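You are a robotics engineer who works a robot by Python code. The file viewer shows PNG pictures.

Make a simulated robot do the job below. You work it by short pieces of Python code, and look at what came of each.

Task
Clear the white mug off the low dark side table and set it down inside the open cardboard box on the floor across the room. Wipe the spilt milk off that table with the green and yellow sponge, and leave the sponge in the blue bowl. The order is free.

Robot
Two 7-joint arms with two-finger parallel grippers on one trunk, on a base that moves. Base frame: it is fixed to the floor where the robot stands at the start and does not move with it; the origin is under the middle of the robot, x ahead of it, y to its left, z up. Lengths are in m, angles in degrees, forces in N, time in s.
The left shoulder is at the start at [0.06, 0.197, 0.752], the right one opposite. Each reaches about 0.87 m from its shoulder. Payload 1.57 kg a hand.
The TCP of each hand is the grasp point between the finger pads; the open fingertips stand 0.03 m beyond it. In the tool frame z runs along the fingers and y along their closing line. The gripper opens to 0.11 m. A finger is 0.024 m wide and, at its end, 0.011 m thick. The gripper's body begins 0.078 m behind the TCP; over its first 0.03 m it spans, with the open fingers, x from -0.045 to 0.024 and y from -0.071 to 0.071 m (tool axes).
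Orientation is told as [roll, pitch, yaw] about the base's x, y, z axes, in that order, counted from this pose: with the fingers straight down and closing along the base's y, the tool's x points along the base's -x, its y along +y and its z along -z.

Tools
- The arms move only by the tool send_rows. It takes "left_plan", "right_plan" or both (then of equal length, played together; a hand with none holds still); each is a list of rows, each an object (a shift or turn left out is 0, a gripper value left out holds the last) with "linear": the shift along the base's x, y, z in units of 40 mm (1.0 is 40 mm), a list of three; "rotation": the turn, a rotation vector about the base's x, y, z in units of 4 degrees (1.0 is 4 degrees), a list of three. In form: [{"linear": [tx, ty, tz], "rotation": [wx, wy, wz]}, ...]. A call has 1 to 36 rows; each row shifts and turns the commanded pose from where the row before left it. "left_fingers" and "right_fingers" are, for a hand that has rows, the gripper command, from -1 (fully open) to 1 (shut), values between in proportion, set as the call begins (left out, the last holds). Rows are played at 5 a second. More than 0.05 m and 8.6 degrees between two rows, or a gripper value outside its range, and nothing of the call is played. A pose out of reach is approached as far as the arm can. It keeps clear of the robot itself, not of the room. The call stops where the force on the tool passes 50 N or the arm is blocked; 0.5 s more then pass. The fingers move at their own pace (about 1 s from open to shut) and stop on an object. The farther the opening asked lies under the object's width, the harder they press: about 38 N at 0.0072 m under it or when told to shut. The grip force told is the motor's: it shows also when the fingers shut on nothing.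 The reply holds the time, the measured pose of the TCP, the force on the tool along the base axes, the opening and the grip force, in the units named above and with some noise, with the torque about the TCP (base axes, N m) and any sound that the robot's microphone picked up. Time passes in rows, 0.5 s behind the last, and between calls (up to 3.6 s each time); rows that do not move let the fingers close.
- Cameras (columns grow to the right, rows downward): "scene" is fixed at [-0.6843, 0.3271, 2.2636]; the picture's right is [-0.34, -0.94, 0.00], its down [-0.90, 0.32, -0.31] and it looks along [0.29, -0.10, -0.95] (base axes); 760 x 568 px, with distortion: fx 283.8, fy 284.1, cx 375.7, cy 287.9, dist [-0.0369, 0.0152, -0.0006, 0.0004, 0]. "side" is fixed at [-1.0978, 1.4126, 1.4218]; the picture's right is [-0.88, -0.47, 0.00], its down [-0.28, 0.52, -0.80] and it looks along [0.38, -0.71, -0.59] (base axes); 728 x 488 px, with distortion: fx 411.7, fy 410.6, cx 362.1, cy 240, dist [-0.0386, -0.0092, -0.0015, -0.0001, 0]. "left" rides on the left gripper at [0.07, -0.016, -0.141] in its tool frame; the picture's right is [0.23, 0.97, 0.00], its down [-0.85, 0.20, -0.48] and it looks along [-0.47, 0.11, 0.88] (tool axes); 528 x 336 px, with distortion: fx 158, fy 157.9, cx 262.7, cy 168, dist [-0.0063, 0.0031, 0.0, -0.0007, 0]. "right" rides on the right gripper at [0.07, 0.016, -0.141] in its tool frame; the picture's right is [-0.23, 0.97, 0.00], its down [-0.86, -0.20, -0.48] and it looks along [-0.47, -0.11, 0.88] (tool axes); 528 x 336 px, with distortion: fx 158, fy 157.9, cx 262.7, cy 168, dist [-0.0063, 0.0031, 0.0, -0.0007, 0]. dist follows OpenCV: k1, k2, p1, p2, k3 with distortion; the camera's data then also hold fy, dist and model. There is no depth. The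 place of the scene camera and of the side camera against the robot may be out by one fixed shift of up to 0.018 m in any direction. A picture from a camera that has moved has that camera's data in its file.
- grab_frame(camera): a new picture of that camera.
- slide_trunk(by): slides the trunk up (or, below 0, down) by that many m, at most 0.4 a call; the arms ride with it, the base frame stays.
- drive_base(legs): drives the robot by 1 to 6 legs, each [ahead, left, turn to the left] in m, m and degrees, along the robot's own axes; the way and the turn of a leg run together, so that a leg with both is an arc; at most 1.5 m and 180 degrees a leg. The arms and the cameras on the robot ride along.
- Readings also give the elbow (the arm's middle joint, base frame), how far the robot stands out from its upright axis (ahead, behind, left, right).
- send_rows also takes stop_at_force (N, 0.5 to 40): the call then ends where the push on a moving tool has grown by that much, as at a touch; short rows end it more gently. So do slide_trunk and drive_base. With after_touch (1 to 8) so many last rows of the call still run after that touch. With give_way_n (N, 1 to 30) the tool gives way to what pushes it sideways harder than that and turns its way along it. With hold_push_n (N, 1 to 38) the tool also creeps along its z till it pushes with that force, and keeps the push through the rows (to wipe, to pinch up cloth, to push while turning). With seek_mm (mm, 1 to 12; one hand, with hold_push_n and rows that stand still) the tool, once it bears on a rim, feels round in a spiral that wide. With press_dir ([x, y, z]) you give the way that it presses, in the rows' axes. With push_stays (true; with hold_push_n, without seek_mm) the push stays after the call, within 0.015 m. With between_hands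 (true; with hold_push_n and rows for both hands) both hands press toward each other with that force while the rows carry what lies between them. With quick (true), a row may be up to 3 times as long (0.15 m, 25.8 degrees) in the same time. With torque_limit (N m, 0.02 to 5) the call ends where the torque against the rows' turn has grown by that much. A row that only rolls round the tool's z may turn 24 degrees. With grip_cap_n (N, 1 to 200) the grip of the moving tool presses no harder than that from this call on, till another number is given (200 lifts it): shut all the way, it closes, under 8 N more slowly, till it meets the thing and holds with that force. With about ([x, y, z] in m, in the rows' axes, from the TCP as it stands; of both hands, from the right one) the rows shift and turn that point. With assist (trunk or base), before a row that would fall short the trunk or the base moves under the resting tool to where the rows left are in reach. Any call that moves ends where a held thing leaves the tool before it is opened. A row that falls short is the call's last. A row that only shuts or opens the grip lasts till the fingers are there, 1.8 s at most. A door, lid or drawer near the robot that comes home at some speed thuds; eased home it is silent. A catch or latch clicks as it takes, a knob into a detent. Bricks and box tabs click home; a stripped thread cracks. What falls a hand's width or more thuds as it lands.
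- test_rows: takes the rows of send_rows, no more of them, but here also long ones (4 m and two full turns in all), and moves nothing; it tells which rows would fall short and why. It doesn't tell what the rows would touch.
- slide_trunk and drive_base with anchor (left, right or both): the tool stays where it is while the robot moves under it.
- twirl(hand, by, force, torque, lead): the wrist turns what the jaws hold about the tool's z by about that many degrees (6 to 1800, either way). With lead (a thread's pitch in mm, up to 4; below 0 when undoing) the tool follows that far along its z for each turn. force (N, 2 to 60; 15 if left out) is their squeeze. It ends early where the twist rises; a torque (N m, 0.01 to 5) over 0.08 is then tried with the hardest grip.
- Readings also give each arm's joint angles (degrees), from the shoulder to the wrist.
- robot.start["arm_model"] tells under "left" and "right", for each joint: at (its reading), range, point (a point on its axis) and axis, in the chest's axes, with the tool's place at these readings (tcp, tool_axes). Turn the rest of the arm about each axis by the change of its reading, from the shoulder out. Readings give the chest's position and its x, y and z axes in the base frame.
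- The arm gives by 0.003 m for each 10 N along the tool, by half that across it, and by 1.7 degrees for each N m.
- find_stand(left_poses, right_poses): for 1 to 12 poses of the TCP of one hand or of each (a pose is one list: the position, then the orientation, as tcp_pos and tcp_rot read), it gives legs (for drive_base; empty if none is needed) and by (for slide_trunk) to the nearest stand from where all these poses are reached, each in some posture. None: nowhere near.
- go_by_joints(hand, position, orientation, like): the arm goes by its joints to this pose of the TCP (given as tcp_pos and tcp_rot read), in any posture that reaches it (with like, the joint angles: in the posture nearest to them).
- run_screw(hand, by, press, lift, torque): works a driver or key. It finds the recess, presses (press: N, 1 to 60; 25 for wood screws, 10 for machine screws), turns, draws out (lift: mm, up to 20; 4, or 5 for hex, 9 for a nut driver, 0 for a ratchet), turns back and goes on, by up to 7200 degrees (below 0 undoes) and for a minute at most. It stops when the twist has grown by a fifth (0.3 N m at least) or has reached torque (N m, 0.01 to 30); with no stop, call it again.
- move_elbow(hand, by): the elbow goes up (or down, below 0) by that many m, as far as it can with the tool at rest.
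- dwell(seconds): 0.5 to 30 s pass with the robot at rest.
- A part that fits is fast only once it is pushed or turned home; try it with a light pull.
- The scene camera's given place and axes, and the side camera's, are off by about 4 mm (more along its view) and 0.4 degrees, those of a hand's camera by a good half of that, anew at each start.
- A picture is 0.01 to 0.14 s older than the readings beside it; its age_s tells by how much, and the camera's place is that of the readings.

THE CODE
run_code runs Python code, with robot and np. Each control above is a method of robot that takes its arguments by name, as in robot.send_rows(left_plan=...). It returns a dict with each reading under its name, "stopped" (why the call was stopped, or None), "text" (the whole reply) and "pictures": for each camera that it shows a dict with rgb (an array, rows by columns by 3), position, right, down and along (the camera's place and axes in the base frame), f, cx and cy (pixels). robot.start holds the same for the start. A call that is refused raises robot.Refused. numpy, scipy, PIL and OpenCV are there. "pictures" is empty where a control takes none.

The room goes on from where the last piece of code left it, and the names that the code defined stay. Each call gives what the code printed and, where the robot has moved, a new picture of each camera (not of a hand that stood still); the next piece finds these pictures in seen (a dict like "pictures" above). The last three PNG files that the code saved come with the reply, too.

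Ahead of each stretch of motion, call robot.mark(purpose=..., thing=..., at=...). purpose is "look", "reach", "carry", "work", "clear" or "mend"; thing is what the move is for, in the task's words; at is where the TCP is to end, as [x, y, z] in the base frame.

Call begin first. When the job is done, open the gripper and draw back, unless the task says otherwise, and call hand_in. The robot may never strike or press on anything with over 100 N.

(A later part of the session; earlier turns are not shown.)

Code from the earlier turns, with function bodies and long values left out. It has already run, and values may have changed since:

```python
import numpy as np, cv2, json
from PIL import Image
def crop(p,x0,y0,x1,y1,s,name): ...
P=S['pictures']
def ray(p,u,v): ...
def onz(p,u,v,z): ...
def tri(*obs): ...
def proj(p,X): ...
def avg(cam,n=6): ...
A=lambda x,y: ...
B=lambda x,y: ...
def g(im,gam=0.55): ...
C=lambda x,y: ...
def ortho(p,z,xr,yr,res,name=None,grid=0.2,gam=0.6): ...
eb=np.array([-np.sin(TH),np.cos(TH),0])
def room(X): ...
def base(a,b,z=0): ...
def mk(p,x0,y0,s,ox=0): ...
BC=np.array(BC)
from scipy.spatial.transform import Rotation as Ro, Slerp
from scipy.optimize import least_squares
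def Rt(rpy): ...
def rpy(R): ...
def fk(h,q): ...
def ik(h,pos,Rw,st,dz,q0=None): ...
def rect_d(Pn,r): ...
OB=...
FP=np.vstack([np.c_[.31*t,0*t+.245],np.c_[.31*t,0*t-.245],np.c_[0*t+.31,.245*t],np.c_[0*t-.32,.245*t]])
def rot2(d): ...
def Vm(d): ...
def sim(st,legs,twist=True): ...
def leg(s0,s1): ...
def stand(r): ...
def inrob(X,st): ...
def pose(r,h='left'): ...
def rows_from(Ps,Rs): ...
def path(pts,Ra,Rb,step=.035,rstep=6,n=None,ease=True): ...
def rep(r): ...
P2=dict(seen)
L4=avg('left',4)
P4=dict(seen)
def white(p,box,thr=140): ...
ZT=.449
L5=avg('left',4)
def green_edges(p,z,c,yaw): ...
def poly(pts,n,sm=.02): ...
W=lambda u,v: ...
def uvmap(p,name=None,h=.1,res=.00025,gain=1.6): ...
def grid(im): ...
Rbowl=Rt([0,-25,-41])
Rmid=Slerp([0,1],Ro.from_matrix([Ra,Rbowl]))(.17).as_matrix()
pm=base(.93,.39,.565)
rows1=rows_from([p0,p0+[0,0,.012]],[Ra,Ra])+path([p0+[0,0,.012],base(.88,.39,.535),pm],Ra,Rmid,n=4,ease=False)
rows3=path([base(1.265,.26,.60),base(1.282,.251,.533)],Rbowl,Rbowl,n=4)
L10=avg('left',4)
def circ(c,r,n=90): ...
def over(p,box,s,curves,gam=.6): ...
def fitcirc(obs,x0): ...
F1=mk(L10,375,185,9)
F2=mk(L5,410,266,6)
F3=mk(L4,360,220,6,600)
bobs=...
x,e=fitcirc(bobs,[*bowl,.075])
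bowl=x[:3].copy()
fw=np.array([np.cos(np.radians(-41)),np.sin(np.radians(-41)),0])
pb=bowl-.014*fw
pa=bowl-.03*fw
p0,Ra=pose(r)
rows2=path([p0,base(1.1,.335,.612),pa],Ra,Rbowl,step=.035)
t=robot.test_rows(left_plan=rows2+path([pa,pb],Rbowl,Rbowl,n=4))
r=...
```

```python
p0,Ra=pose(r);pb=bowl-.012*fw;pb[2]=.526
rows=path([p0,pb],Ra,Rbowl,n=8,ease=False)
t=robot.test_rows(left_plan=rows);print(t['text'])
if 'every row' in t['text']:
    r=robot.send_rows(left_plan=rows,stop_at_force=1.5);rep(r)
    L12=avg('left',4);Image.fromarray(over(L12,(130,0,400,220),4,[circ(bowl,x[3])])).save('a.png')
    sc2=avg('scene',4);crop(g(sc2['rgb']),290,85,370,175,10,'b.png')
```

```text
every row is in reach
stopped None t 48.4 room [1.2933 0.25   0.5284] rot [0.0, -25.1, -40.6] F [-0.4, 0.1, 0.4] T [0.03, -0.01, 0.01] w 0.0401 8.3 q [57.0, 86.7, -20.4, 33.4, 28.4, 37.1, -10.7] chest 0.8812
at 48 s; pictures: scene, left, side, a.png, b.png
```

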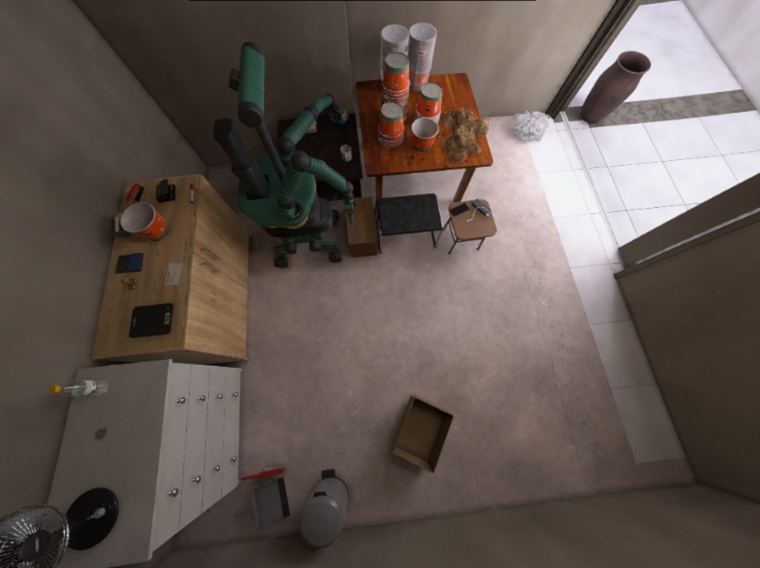

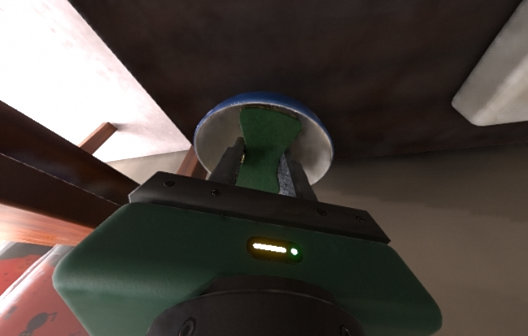

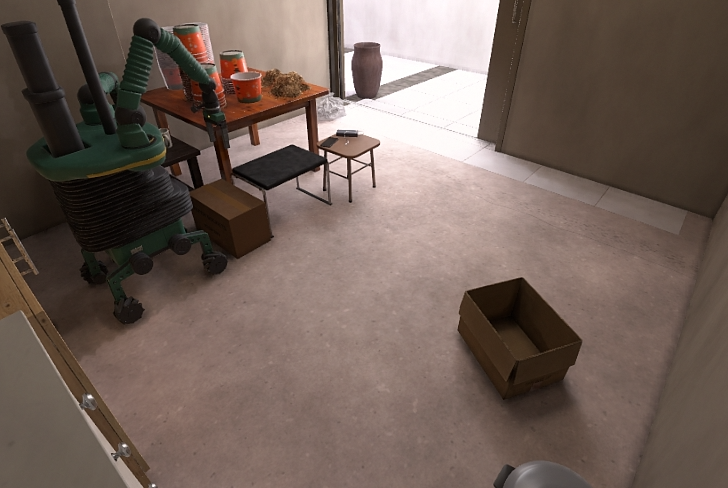

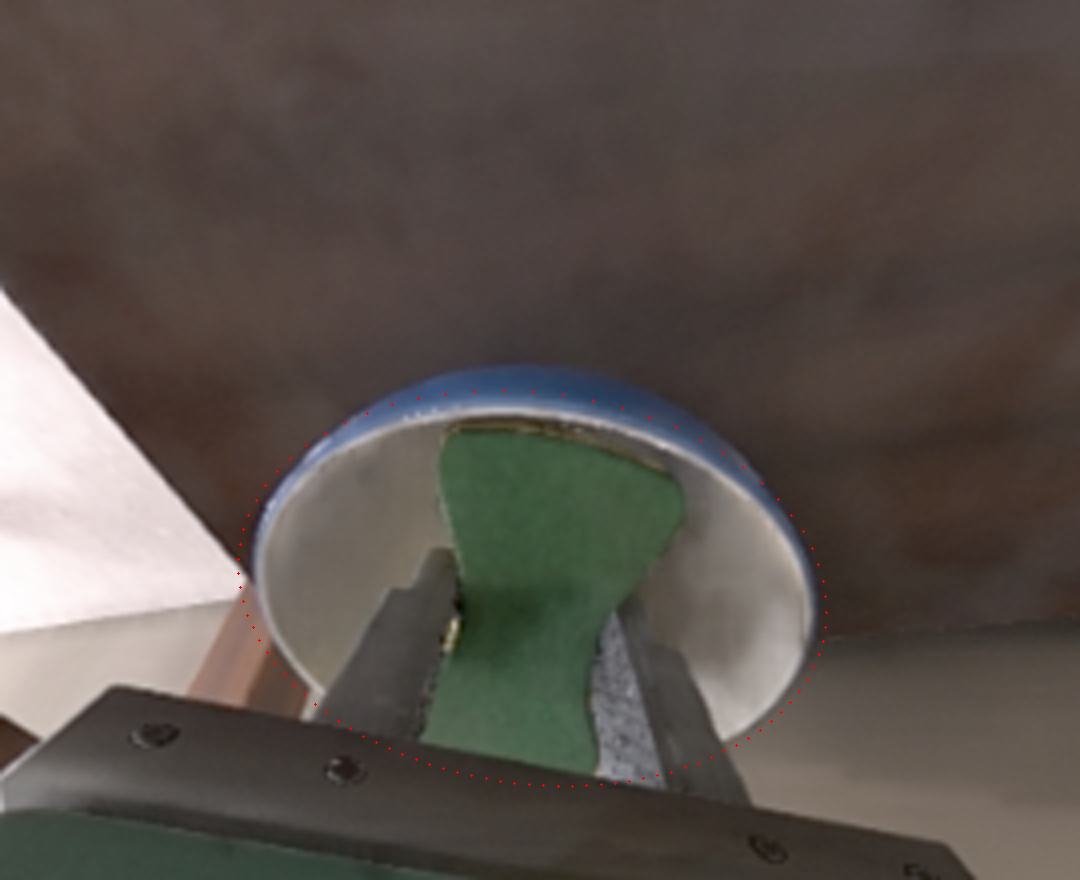

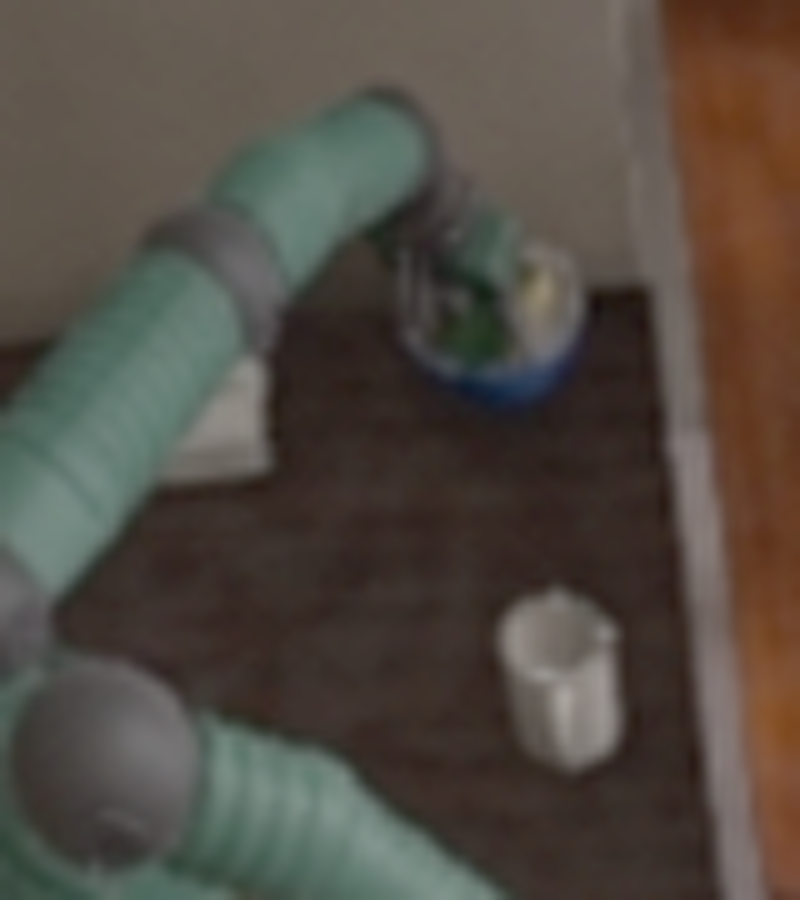

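```python
pc=bowl-.05*fw;pc[2]=.60
robot.mark(purpose='clear',thing='green and yellow sponge',at=pc.round(3).tolist())
r=robot.send_rows(left_plan=[{}],left_fingers=-0.45);rep(r)
L13=avg('left',4);Image.fromarray(over(L13,(130,0,400,220),4,[circ(bowl,x[3])])).save('a.png')
```

```text
stopped None t 49.1 room [1.2927 0.248  0.5277] rot [0.0, -25.0, -40.7] F [0.5, 0.2, 0.1] T [0.01, -0.01, -0.03] w 0.0795 0.1 q [56.9, 86.3, -20.4, 34.1, 28.4, 37.0, -10.8] chest 0.8812
at 49 s; pictures: scene, left, side, a.png
```

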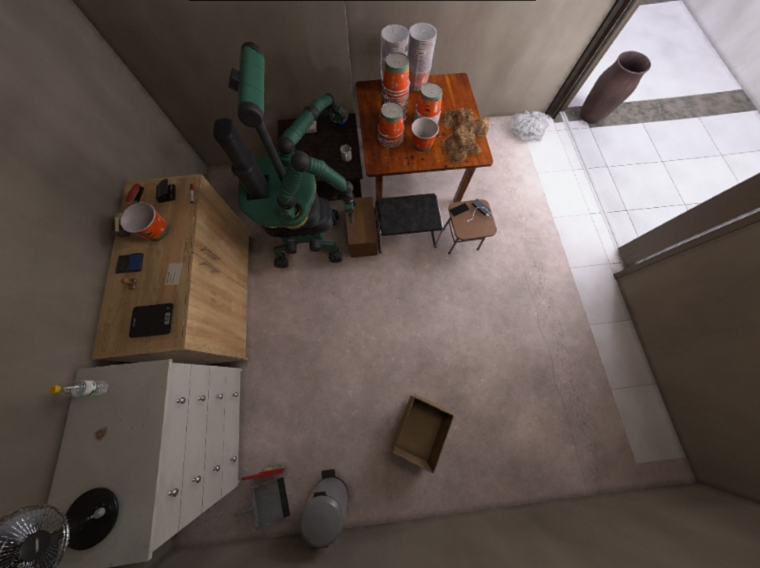

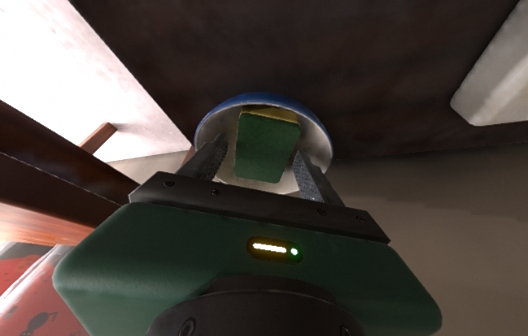

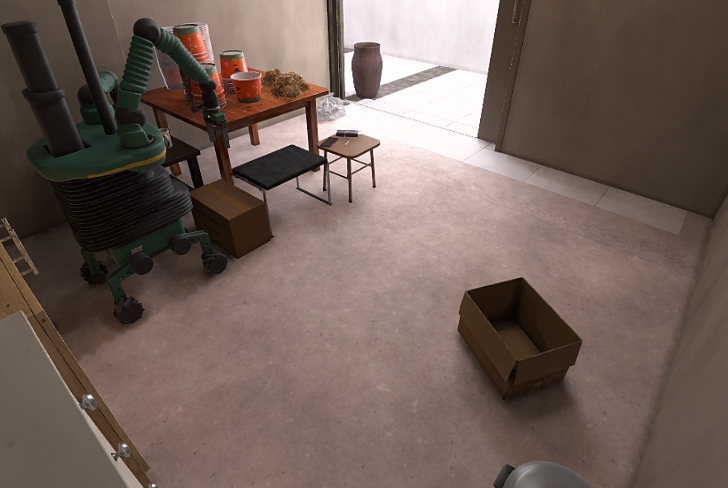

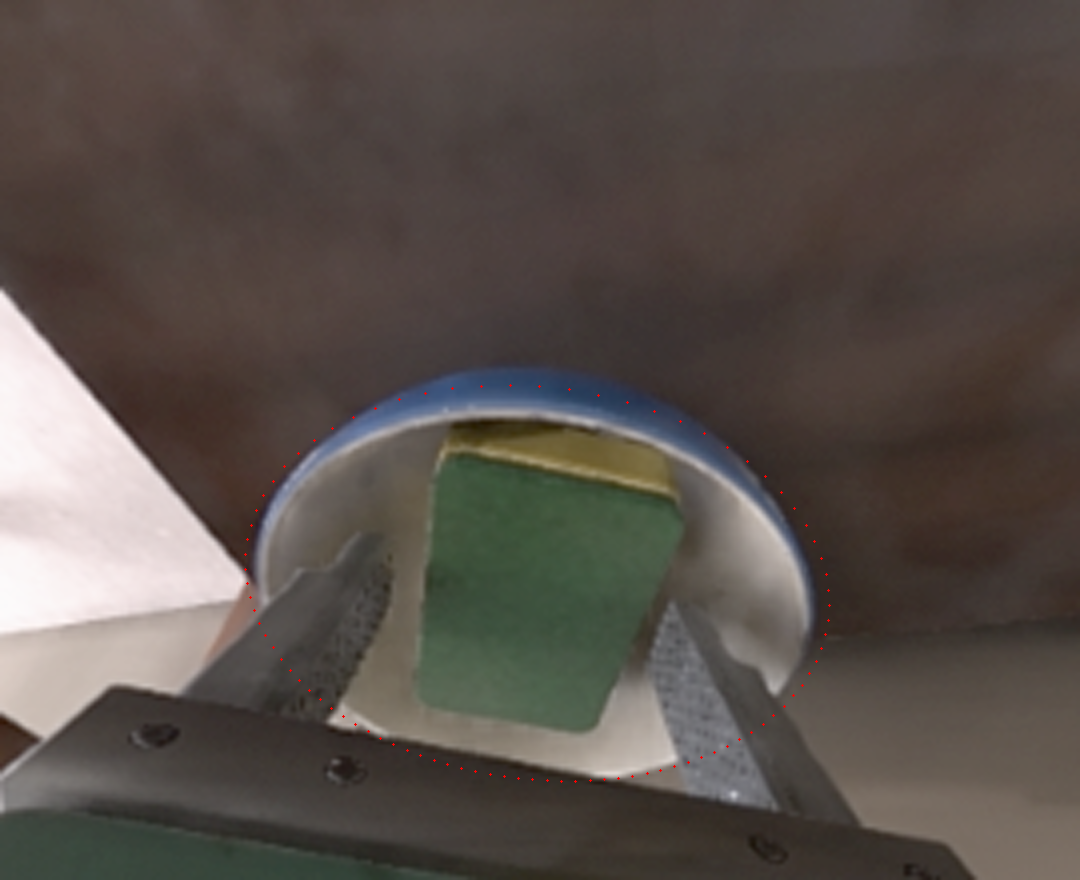

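```python
p0,Ra=pose(r);Rm=Rt([0,0,-17]);pmug=base(.933,.212,.625)
ra=path([p0,pc],Ra,Ra,n=3,ease=False);rb=path([pc,base(1.1,.25,.64),pmug],Ra,Rm,step=.038)
t=robot.test_rows(left_plan=ra+rb);print(t['text'])
if 'every row' in t['text']:
    r=robot.send_rows(left_plan=ra);rep(r)
    if not r['stopped']:
        robot.mark(purpose='reach',thing='white mug',at=base(.933,.212,.525).round(3).tolist())
        r=robot.send_rows(left_plan=rb,left_fingers=-1);rep(r)
        L14=avg('left',4);Image.fromarray(over(L14,(190,50,340,200),6,[circ(base(.933,.212,.545),.042)])).save('a.png')
        uvmap(L14,'b.png',h=.16,res=.0004)
```

```text
every row is in reach
stopped None t 50.2 room [1.2599 0.2686 0.5991] rot [0.0, -25.3, -40.7] F [-0.7, -0.1, 0.3] T [-0.01, -0.01, 0.01] w 0.0795 0.1 q [54.3, 65.5, -16.9, 63.6, 29.0, 28.8, -18.5] chest 0.8811
stopped None t 53.6 room [0.9336 0.2147 0.6239] rot [-0.1, 0.0, -17.2] F [-0.3, 0.0, -0.6] T [0.0, -0.02, 0.0] w 0.1099 0.1 q [14.6, 44.5, -29.1, 102.6, 31.4, 40.9, 24.8] chest 0.882
at 54 s; pictures: scene, left, side, a.png, b.png
```

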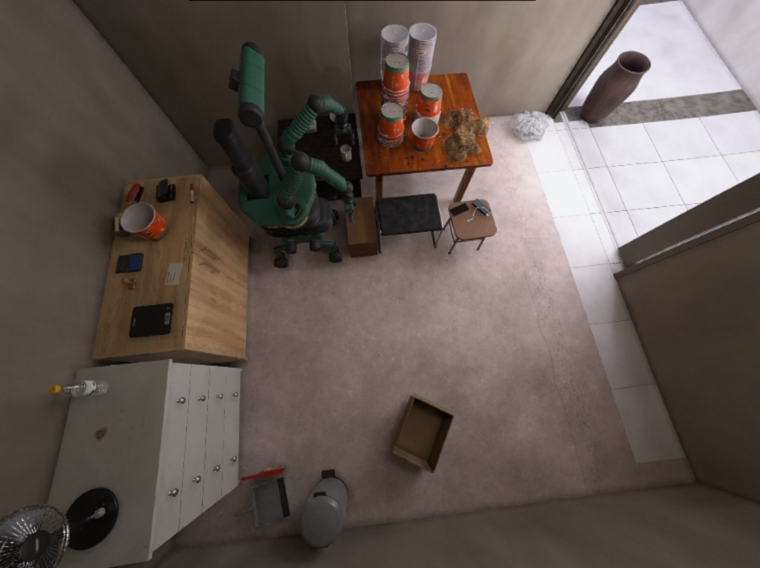

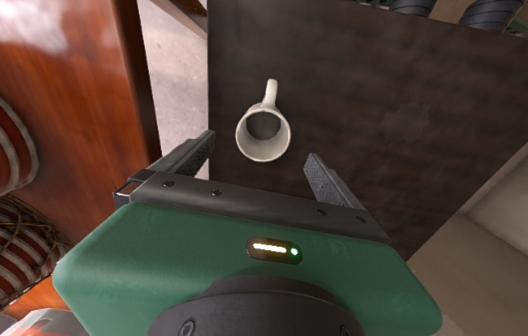

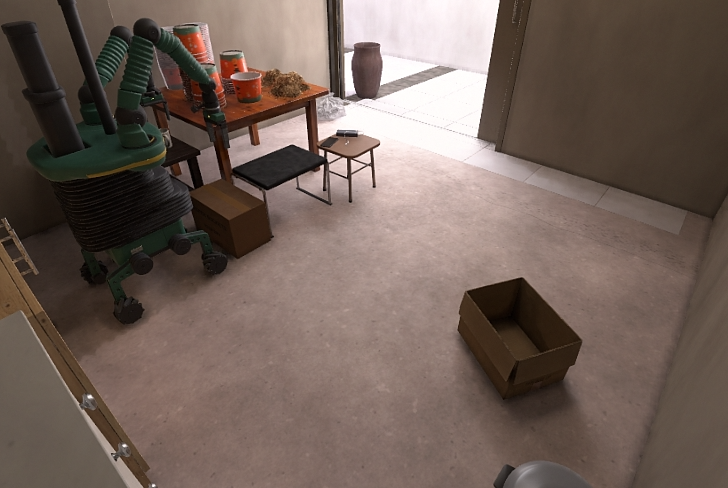

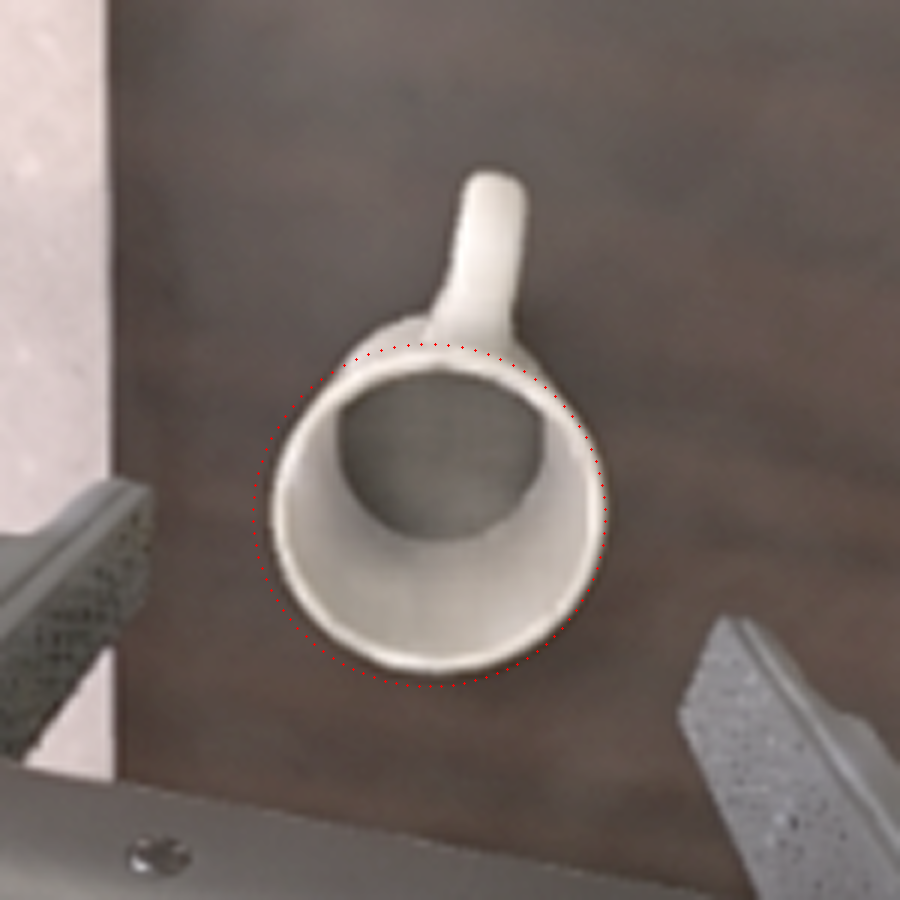

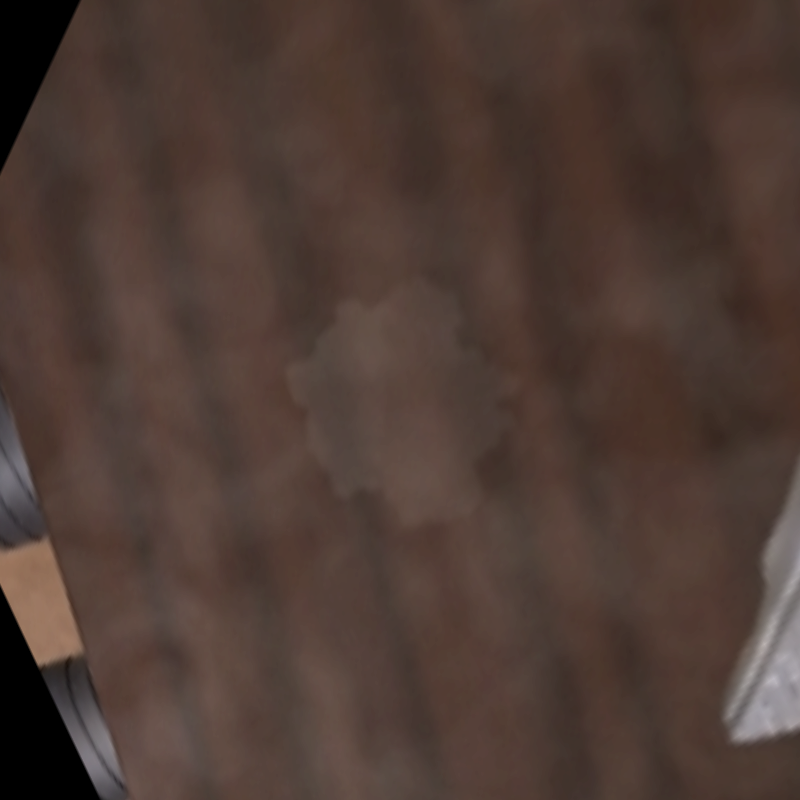

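```python
G1=mk(L14,190,50,6)
pts=np.array([onz(*G1(*q),.543) for q in [(270,510),(438,349),(607,510),(438,675),(320,628),(557,628),(320,394),(557,394)]])
s=least_squares(lambda x:np.linalg.norm(pts[:,:2]-x[:2],axis=1)-x[2],[*pts.mean(0)[:2],.04]).x
mug=np.array([s[0],s[1],.52]);print(room(mug),s[2],'wood edge',room(onz(L14,140,90,.605)),room(onz(L14,152,90,.57)))
p0,Ra=pose(r)
robot.mark(purpose='reach',thing='white mug',at=mug.round(3).tolist())
r=robot.send_rows(left_plan=path([p0,mug],Ra,Rm,step=.025));rep(r)
L15=avg('left',3);Image.fromarray(over(L15,(190,50,340,200),6,[circ([s[0],s[1],.543],s[2])])).save('a.png')
```

```text
[0.9321 0.2141 0.52  ] 0.04040676811600609 wood edge [0.8864 0.0942 0.605 ] [0.8896 0.0834 0.57  ]
stopped None t 55.6 room [0.9322 0.2113 0.5196] rot [0.1, 0.0, -16.8] F [0.3, -0.7, 0.7] T [0.02, 0.02, 0.03] w 0.1099 0.0 q [20.1, 58.5, -21.3, 97.9, 37.2, 30.7, 21.5] chest 0.882
at 56 s; pictures: scene, left, side, a.png
```

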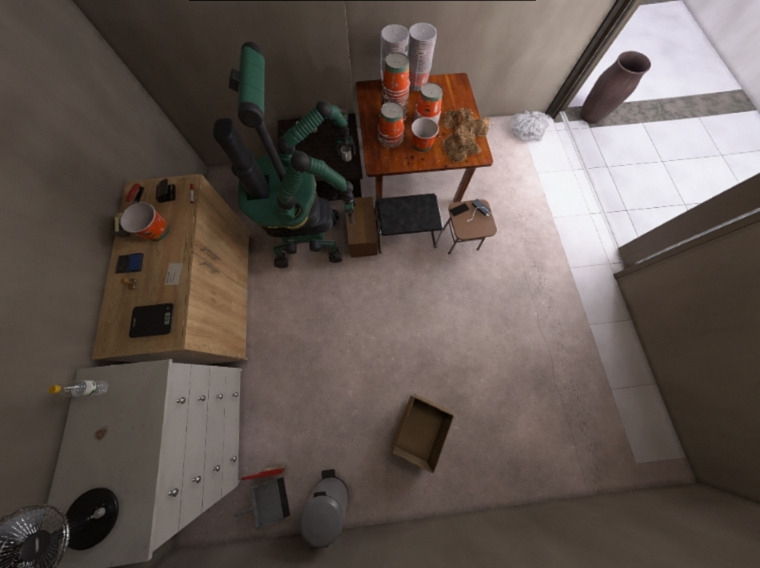

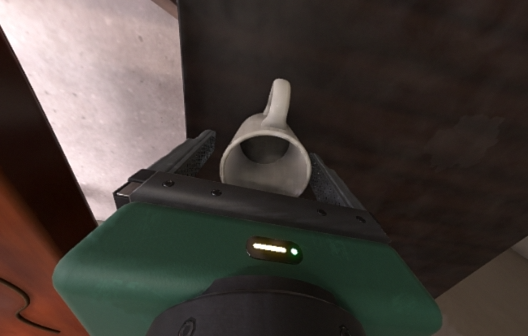

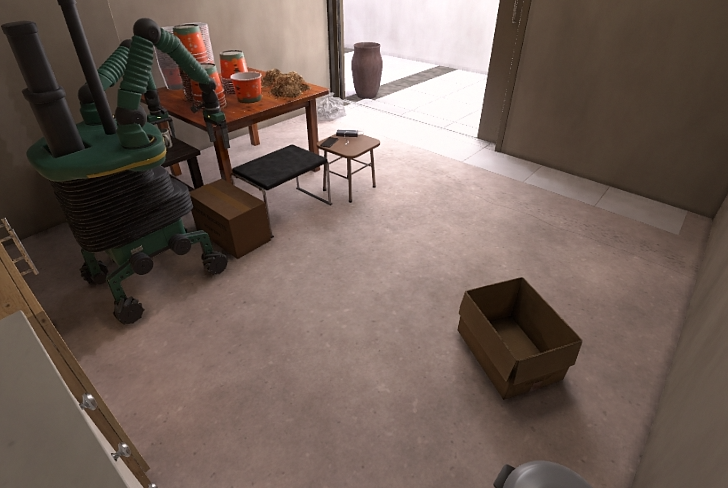

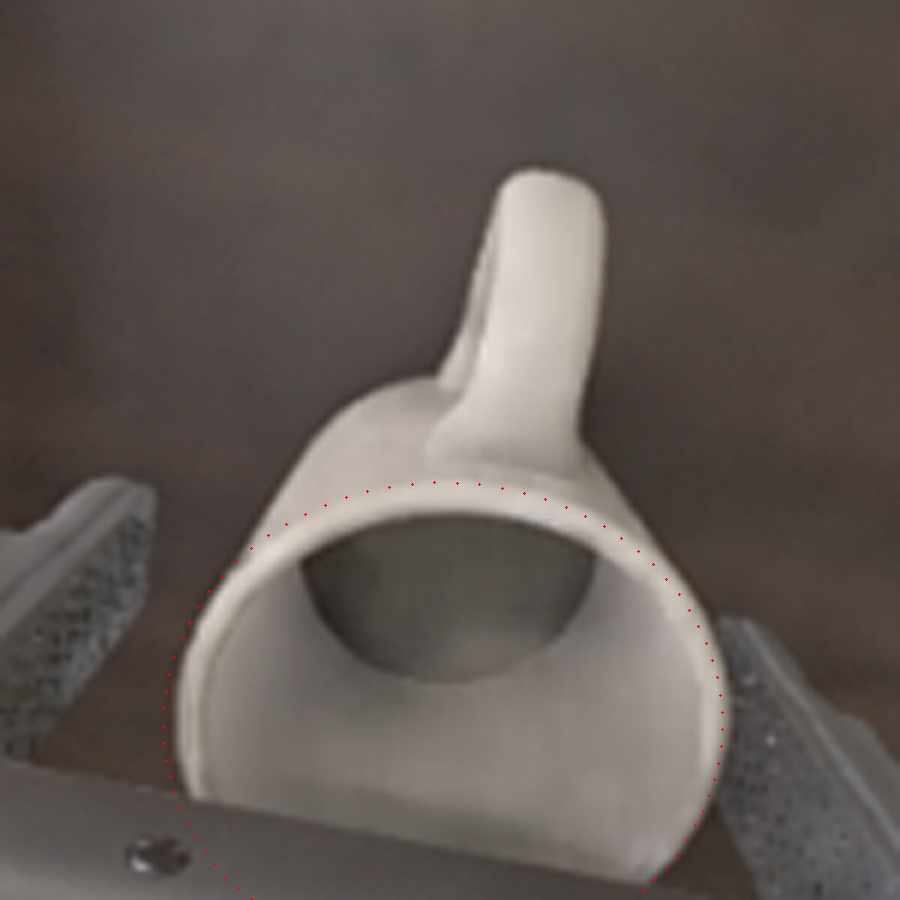

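```python
r=robot.send_rows(left_plan=[dict(linear=(eb*.002/.04).tolist()),{},{},{}],left_fingers=1,grip_cap_n=25);rep(r)
if .07<r['left_gripper_width']<.086 and r['left_grasp_force']>12:
    zg=r['left_tcp_pos'][2]
    robot.mark(purpose='carry',thing='white mug',at=[-1.12,.14,.077])
    p0,Ra=pose(r)
    r=robot.send_rows(left_plan=path([p0,p0+[0,0,.04],p0+base(0,.02,.10)],Ra,Ra,step=.028));rep(r)
OB['bin']=(-1.62,-1.31,.42,.70);OB['brush']=(-1.65,-1.24,.8,1.2);OB['wood']=(.60,1.56,-.85,.095)
cur=stand(r);t1=(.02,.66,-90);t2=(-.70,.335,-182)
Ls=[leg(cur,t1),leg(t1,t2)];sim(cur,Ls)
print('box from right cam',tri((P2['right'],154,185),(P4['right'],101,222)))
print('rim corner',tri((P2['right'],125,213),(P4['right'],49,224)))
```

```text
stopped None t 56.9 room [0.9315 0.2137 0.5203] rot [-0.2, -0.1, -16.8] F [-0.1, 1.5, 0.3] T [-0.02, 0.04, -0.05] w 0.0782 15.8 q [20.5, 58.1, -21.0, 98.7, 37.3, 30.1, 21.0] chest 0.882
stopped None t 58.5 room [0.9315 0.2352 0.6205] rot [-0.1, 0.0, -16.8] F [0.7, 0.2, -3.0] T [0.0, -0.02, -0.02] w 0.0782 22.0 q [15.1, 42.7, -29.6, 107.1, 32.5, 38.6, 22.1] chest 0.8802
[-0.028 -0.447 -0.1  ] -> [ 2.0e-02  6.6e-01 -9.0e+01] {'carton': (np.float64(0.052), 0), 'stool': (np.float64(0.292), 0), 'table': (np.float64(0.042), 0), 'cab': (np.float64(0.14), 40), 'brown': (np.float64(0.841), 0), 'bin': (np.float64(1.085), 40), 'brush': (np.float64(1.015), 40), 'wood': (np.float64(0.227), 0)}
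[  0.83   -0.297 -92.   ] -> [  -0.7      0.335 -182.   ] {'carton': (np.float64(0.056), 2), 'stool': (np.float64(0.218), 6), 'table': (np.float64(0.481), 6), 'cab': (np.float64(0.14), 0), 'brown': (np.float64(0.624), 13), 'bin': (np.float64(0.303), 40), 'brush': (np.float64(0.318), 40), 'wood': (np.float64(0.421), 1)}
box from right cam (array([-0.6263,  0.1075,  0.2529]), [0.0893, 0.0893])
rim corner (array([-0.8927,  0.125 ,  0.243 ]), [0.0069, 0.0069])
at 58 s; pictures: scene, left, side
```

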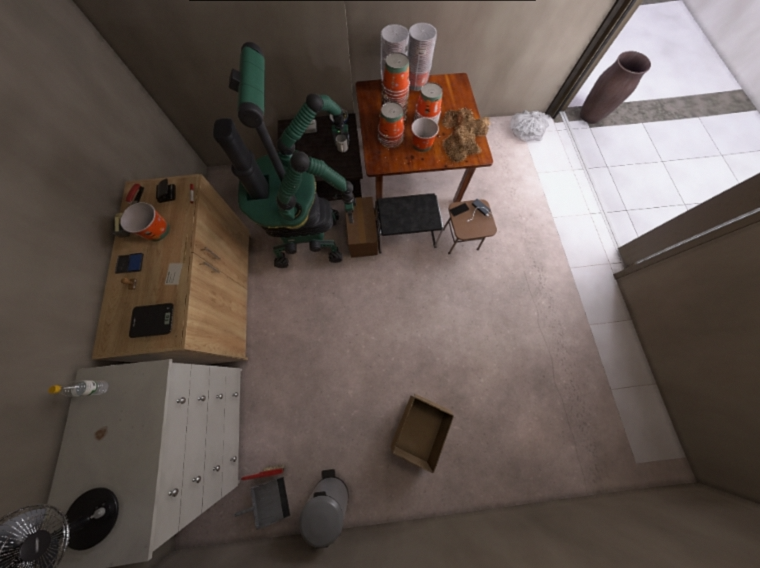

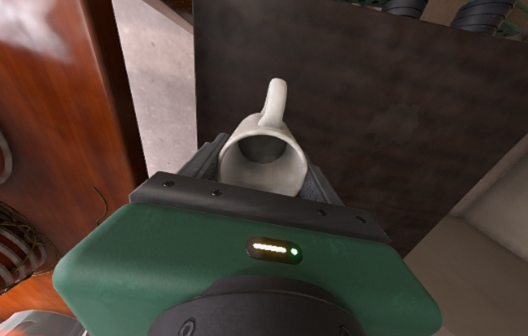

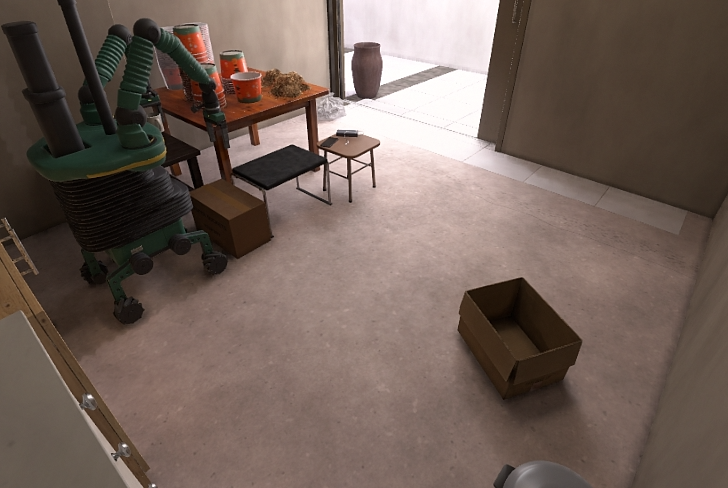

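```python
bc=BC.mean(0);bs=np.array([np.cos(np.radians(-133.8)),np.sin(np.radians(-133.8)),0]);bl=np.array([-bs[1],bs[0],0])
tgt=bc+.012*bs
rel=inrob(r['left_tcp_pos'],cur);h2=-182
t2=(*(room(tgt)[:2]-rot2(h2)@rel),h2);t1=(-.12,.67,-92)
Ls=[leg(cur,t1),leg(t1,t2)];sim(cur,Ls)
dm=[]
for s_ in np.linspace(0,1,21):
    L=Ls[1];c_=np.array(t1[:2])+rot2(t1[2])@Vm(L[2]*s_)@np.array(L[:2])*s_;Pn=FP@rot2(t1[2]+L[2]*s_).T+c_
    Q=np.array([base(*q) for q in Pn])-bc;dm.append(rect_d(np.c_[Q@bs,Q@bl],(-.16,.16,-.205,.205)))
print(np.round(dm,3))
if min(dm)>.055:
    robot.mark(purpose='carry',thing='white mug',at=[round(tgt[0],3),round(tgt[1],3),.077])
    r=robot.drive_base(legs=[[float(v) for v in Ls[0]]]);rep(r);cur=stand(r);print(cur)
    if not r['stopped']:
        r=robot.drive_base(legs=[[float(v) for v in leg(cur,t2)]]);rep(r);print(stand(r),r['left_tcp_pos'],tgt)
```

```text
[-0.028 -0.588 -2.1  ] -> [ -0.12   0.67 -92.  ] {'carton': (np.float64(0.052), 0), 'stool': (np.float64(0.292), 0), 'table': (np.float64(0.042), 0), 'cab': (np.float64(0.122), 40), 'brown': (np.float64(0.841), 0), 'bin': (np.float64(0.936), 40), 'brush': (np.float64(0.879), 40), 'wood': (np.float64(0.227), 0)}
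[  0.733  -0.174 -90.   ] -> [  -0.709    0.334 -182.   ] {'carton': (np.float64(0.18), 0), 'stool': (np.float64(0.327), 4), 'table': (np.float64(0.596), 7), 'cab': (np.float64(0.122), 0), 'brown': (np.float64(0.705), 12), 'bin': (np.float64(0.294), 40), 'brush': (np.float64(0.311), 40), 'wood': (np.float64(0.55), 0)}
[0.654 0.619 0.585 0.553 0.524 0.498 0.475 0.457 0.434 0.407 0.374 0.337
 0.295 0.248 0.198 0.143 0.097 0.079 0.068 0.063 0.062]
stopped None t 61.9 room [0.3304 0.2576 0.6198] rot [0.0, 0.0, -18.9] F [0.0, -0.4, -3.8] T [-0.06, -0.03, -0.02] w 0.0782 21.9 q [15.2, 42.8, -29.5, 107.1, 32.6, 38.6, 22.1] chest 0.8803
[ -0.1206   0.6676 -92.1   ]
stopped None t 66.3 room [-1.123  -0.1116  0.6208] rot [0.0, 0.0, -109.2] F [-0.4, 0.0, -2.4] T [0.0, 0.02, 0.01] w 0.0782 22.7 q [15.2, 42.8, -29.5, 107.1, 32.6, 38.6, 22.1] chest 0.8813
[ -0.7107   0.3373 177.8   ] [-1.1191, 0.1458, 0.6208] [-1.11993072  0.14213888  0.244775  ]
at 66 s; pictures: scene, right, left, side
```

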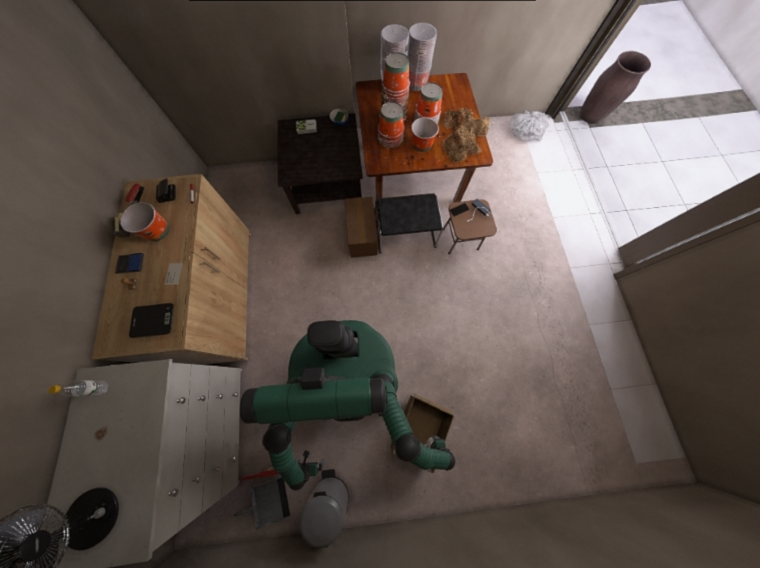

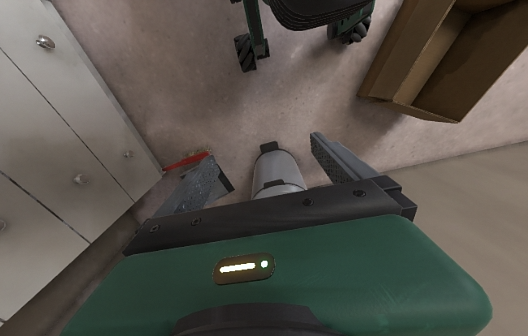

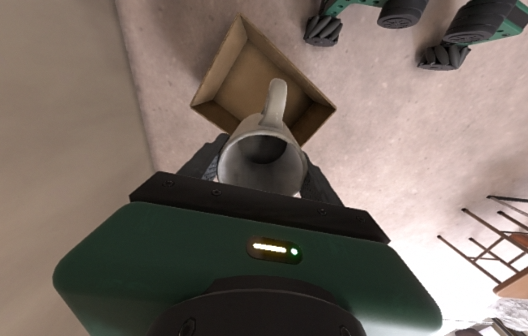

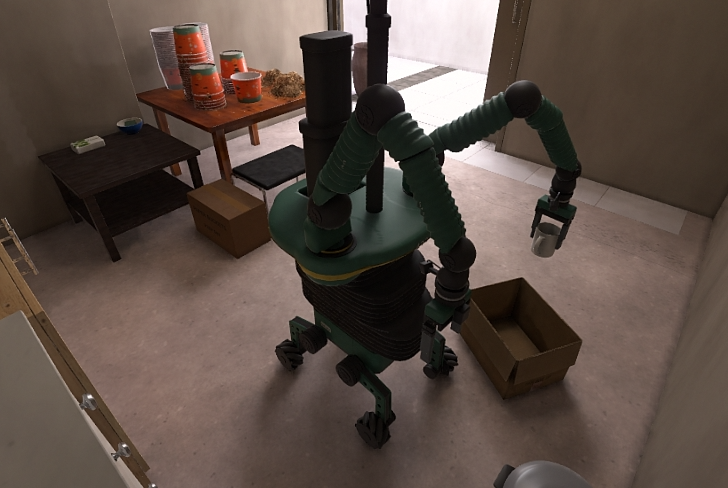

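```python
L16=avg('left',3)
cs=[onz(L16,*q,.245) for q in [(240,15),(191,106),(337,110)]]
print(np.round(cs,3),((cs[1]+cs[2])/2).round(3),r['right_tcp_pos'])
r=robot.slide_trunk(by=-0.26);rep(r)
L17=avg('left',3)
edges=np.vstack([np.linspace(BC[i-1],BC[i],40) for i in range(4)])
Image.fromarray(over(L17,(0,0,528,336),2,[edges])).save('a.png')
```

```text
[[-1.151  0.366  0.245]
 [-1.337  0.176  0.245]
 [-0.89   0.118  0.245]] [-1.114  0.147  0.245] [-0.965, 0.7692, 0.6749]
stopped None t 70.0 room [-1.1215 -0.111   0.3603] rot [0.0, 0.0, -109.2] F [-0.5, 0.1, -3.6] T [-0.02, -0.02, -0.02] w 0.0782 22.4 q [15.0, 42.8, -29.7, 107.0, 32.6, 38.7, 22.2] chest 0.6209
at 70 s; pictures: scene, right, left, side, a.png
```

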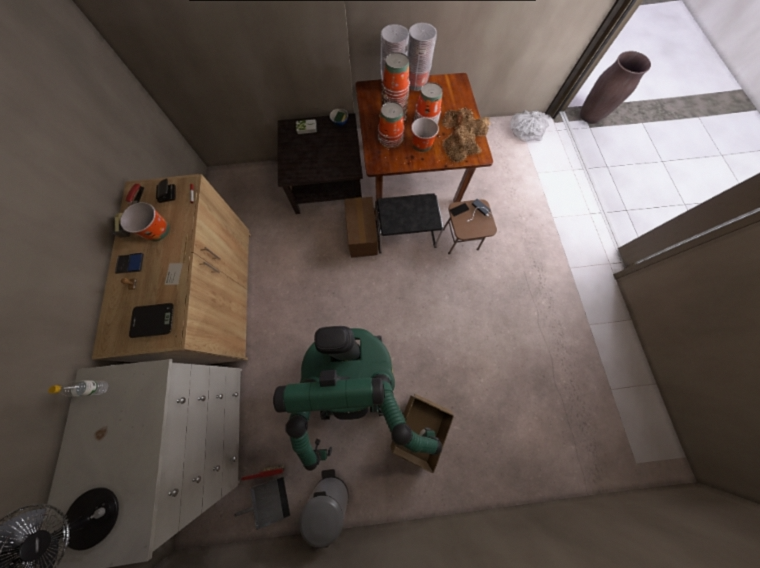

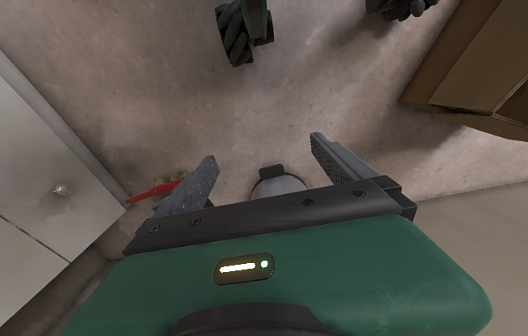

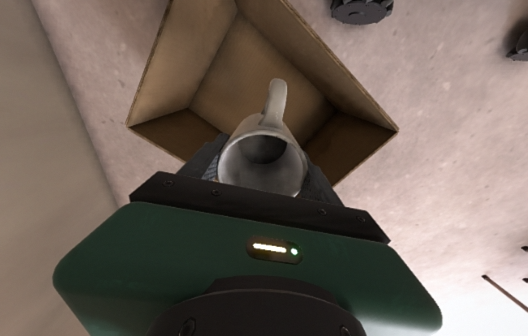

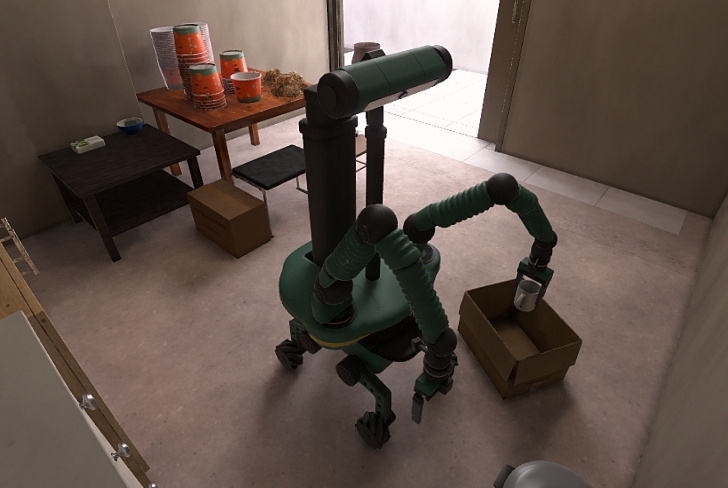

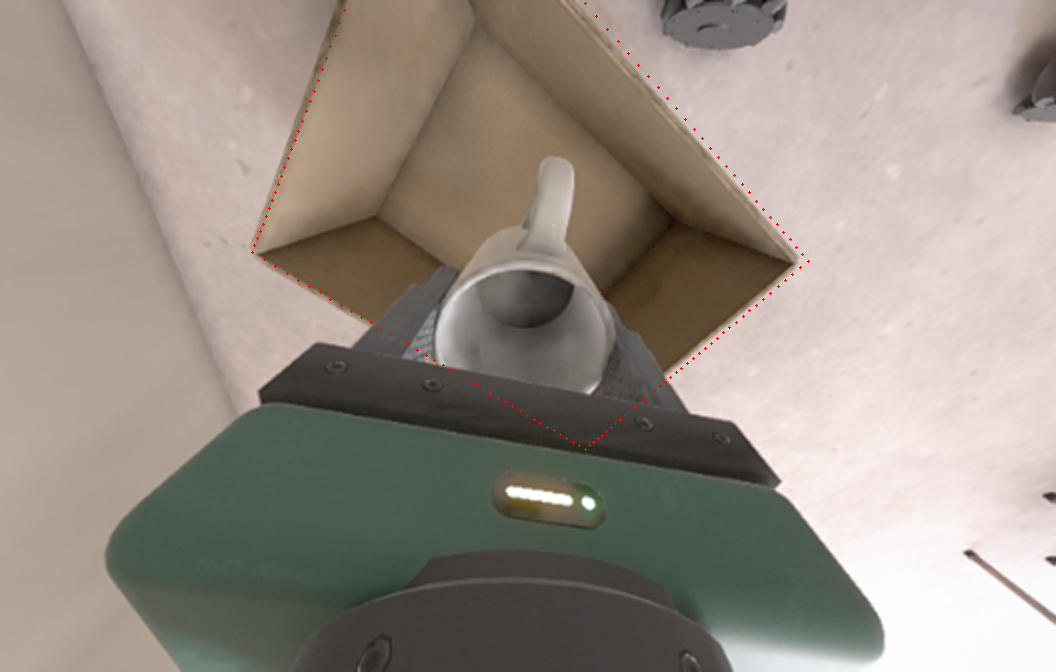

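```python
for z in (0,.01,.03,.05): print(z,np.linalg.norm(onz(L17,188,107,z)-onz(L17,336,110,z)))
dr=np.linalg.norm(onz(L17,129,127.5,.245)-onz(L17,396,130,.245));print('rim',dr)
df=np.linalg.norm(onz(L17,188,107,0)-onz(L17,336,110,0));zf=max(0.004,L17['position'][2]*(1-dr/df));print('floor',zf)
p0,Ra=pose(r);pd=np.array([-1.114,.147,0])+.02*bs;hold=zg-ZT;pd[2]=zf+hold+.018
rows=path([p0,pd],Ra,Ra,step=.03)
t=robot.test_rows(left_plan=rows+[dict(linear=[0,0,-.8])]);print(t['text'])
if 'every row' in t['text']:
    robot.mark(purpose='carry',thing='white mug',at=[round(pd[0],3),round(pd[1],3),round(hold+.005,3)])
    r=robot.send_rows(left_plan=rows);rep(r)
    if not r['stopped'] and r['left_ft_force'][2]<-1.5:
        r=robot.send_rows(left_plan=[dict(linear=[0,0,-.065])]*15,stop_at_force=2.5);rep(r)
```

```text
0 0.44487393472873843
0.01 0.4360101384599848
0.03 0.4182825459224777
0.05 0.4005549533849708
rim 0.43650276838970015
floor 0.00944422241353649
every row is in reach
stopped None t 73.1 room [-1.13   -0.1269  0.0992] rot [0.0, 0.0, -109.2] F [-0.5, 0.2, -3.1] T [-0.04, -0.04, -0.01] w 0.0782 22.4 q [28.6, 83.7, -14.3, 79.7, 41.7, 21.8, 16.6] chest 0.621
stopped stopped in row 11 (left hand): the force on the tool changed by as much as was asked; the commanded pose now lies on the row's line, as far along as the tool got t 75.8 room [-1.1307 -0.1269  0.0765] rot [0.0, 0.0, -109.2] F [-0.5, 0.3, -2.6] T [-0.05, 0.01, 0.02] w 0.0782 22.5 q [29.0, 87.7, -14.2, 75.7, 41.7, 21.6, 17.1] chest 0.6209
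at 76 s; pictures: scene, left, side
```

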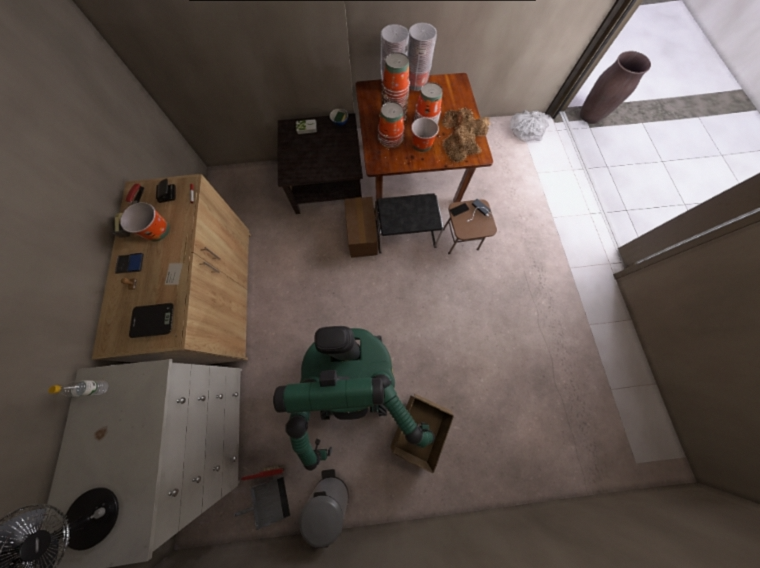

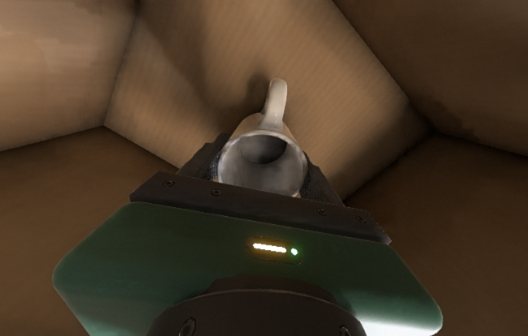

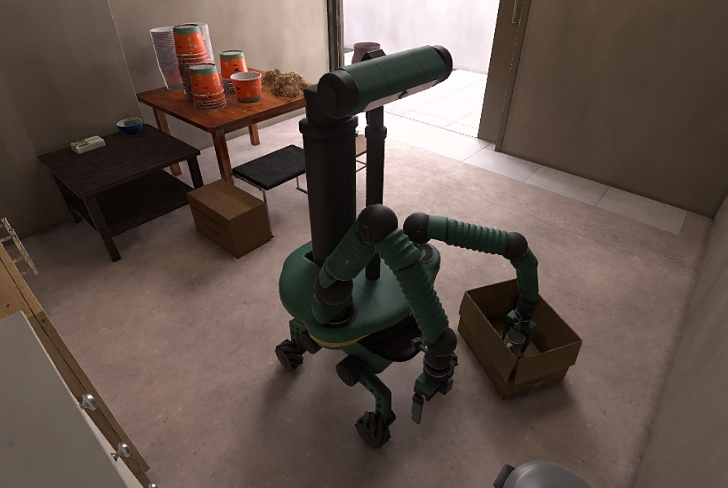

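```python
p0,Ra=pose(r);pe=np.array([p0[0],p0[1],.40])
robot.mark(purpose='clear',thing='white mug',at=pe.round(3).tolist())
r=robot.send_rows(left_plan=[{}],left_fingers=-1);rep(r)
if r['left_gripper_width']>.1:
    p0,Ra=pose(r)
    r=robot.send_rows(left_plan=path([p0,pe],Ra,Ra,step=.038));rep(r)
scE=avg('scene');sdE=avg('side');LE=avg('left',3)
Image.fromarray(np.hstack([over(P['side'],(20,95,210,270),4,[]),over(sdE,(20,95,210,270),4,[])])).save('a.png')
d=np.abs(scE['rgb'].astype(float)*P['scene']['rgb'].mean()/scE['rgb'].mean()-P['scene']['rgb']).mean(2)
Image.fromarray(cv2.resize(np.clip(d*5,0,255).astype(np.uint8),None,fx=1.5,fy=1.5)).save('b.png')
Image.fromarray(over(LE,(120,0,420,200),4,[edges])).save('c.png')
```

```text
stopped None t 76.3 room [-1.1296 -0.1266  0.0764] rot [0.0, 0.0, -109.2] F [-0.4, 0.4, -0.1] T [0.0, -0.02, -0.04] w 0.1101 0.1 q [28.9, 87.8, -14.2, 75.7, 41.7, 21.7, 17.2] chest 0.621
stopped None t 79.1 room [-1.13   -0.1288  0.4006] rot [0.0, 0.0, -109.2] F [0.0, -0.1, -0.1] T [-0.03, -0.04, -0.03] w 0.1101 0.0 q [16.2, 39.4, -30.5, 102.8, 27.2, 45.1, 25.7] chest 0.621
at 79 s; pictures: scene, left, side, a.png, b.png, c.png
```

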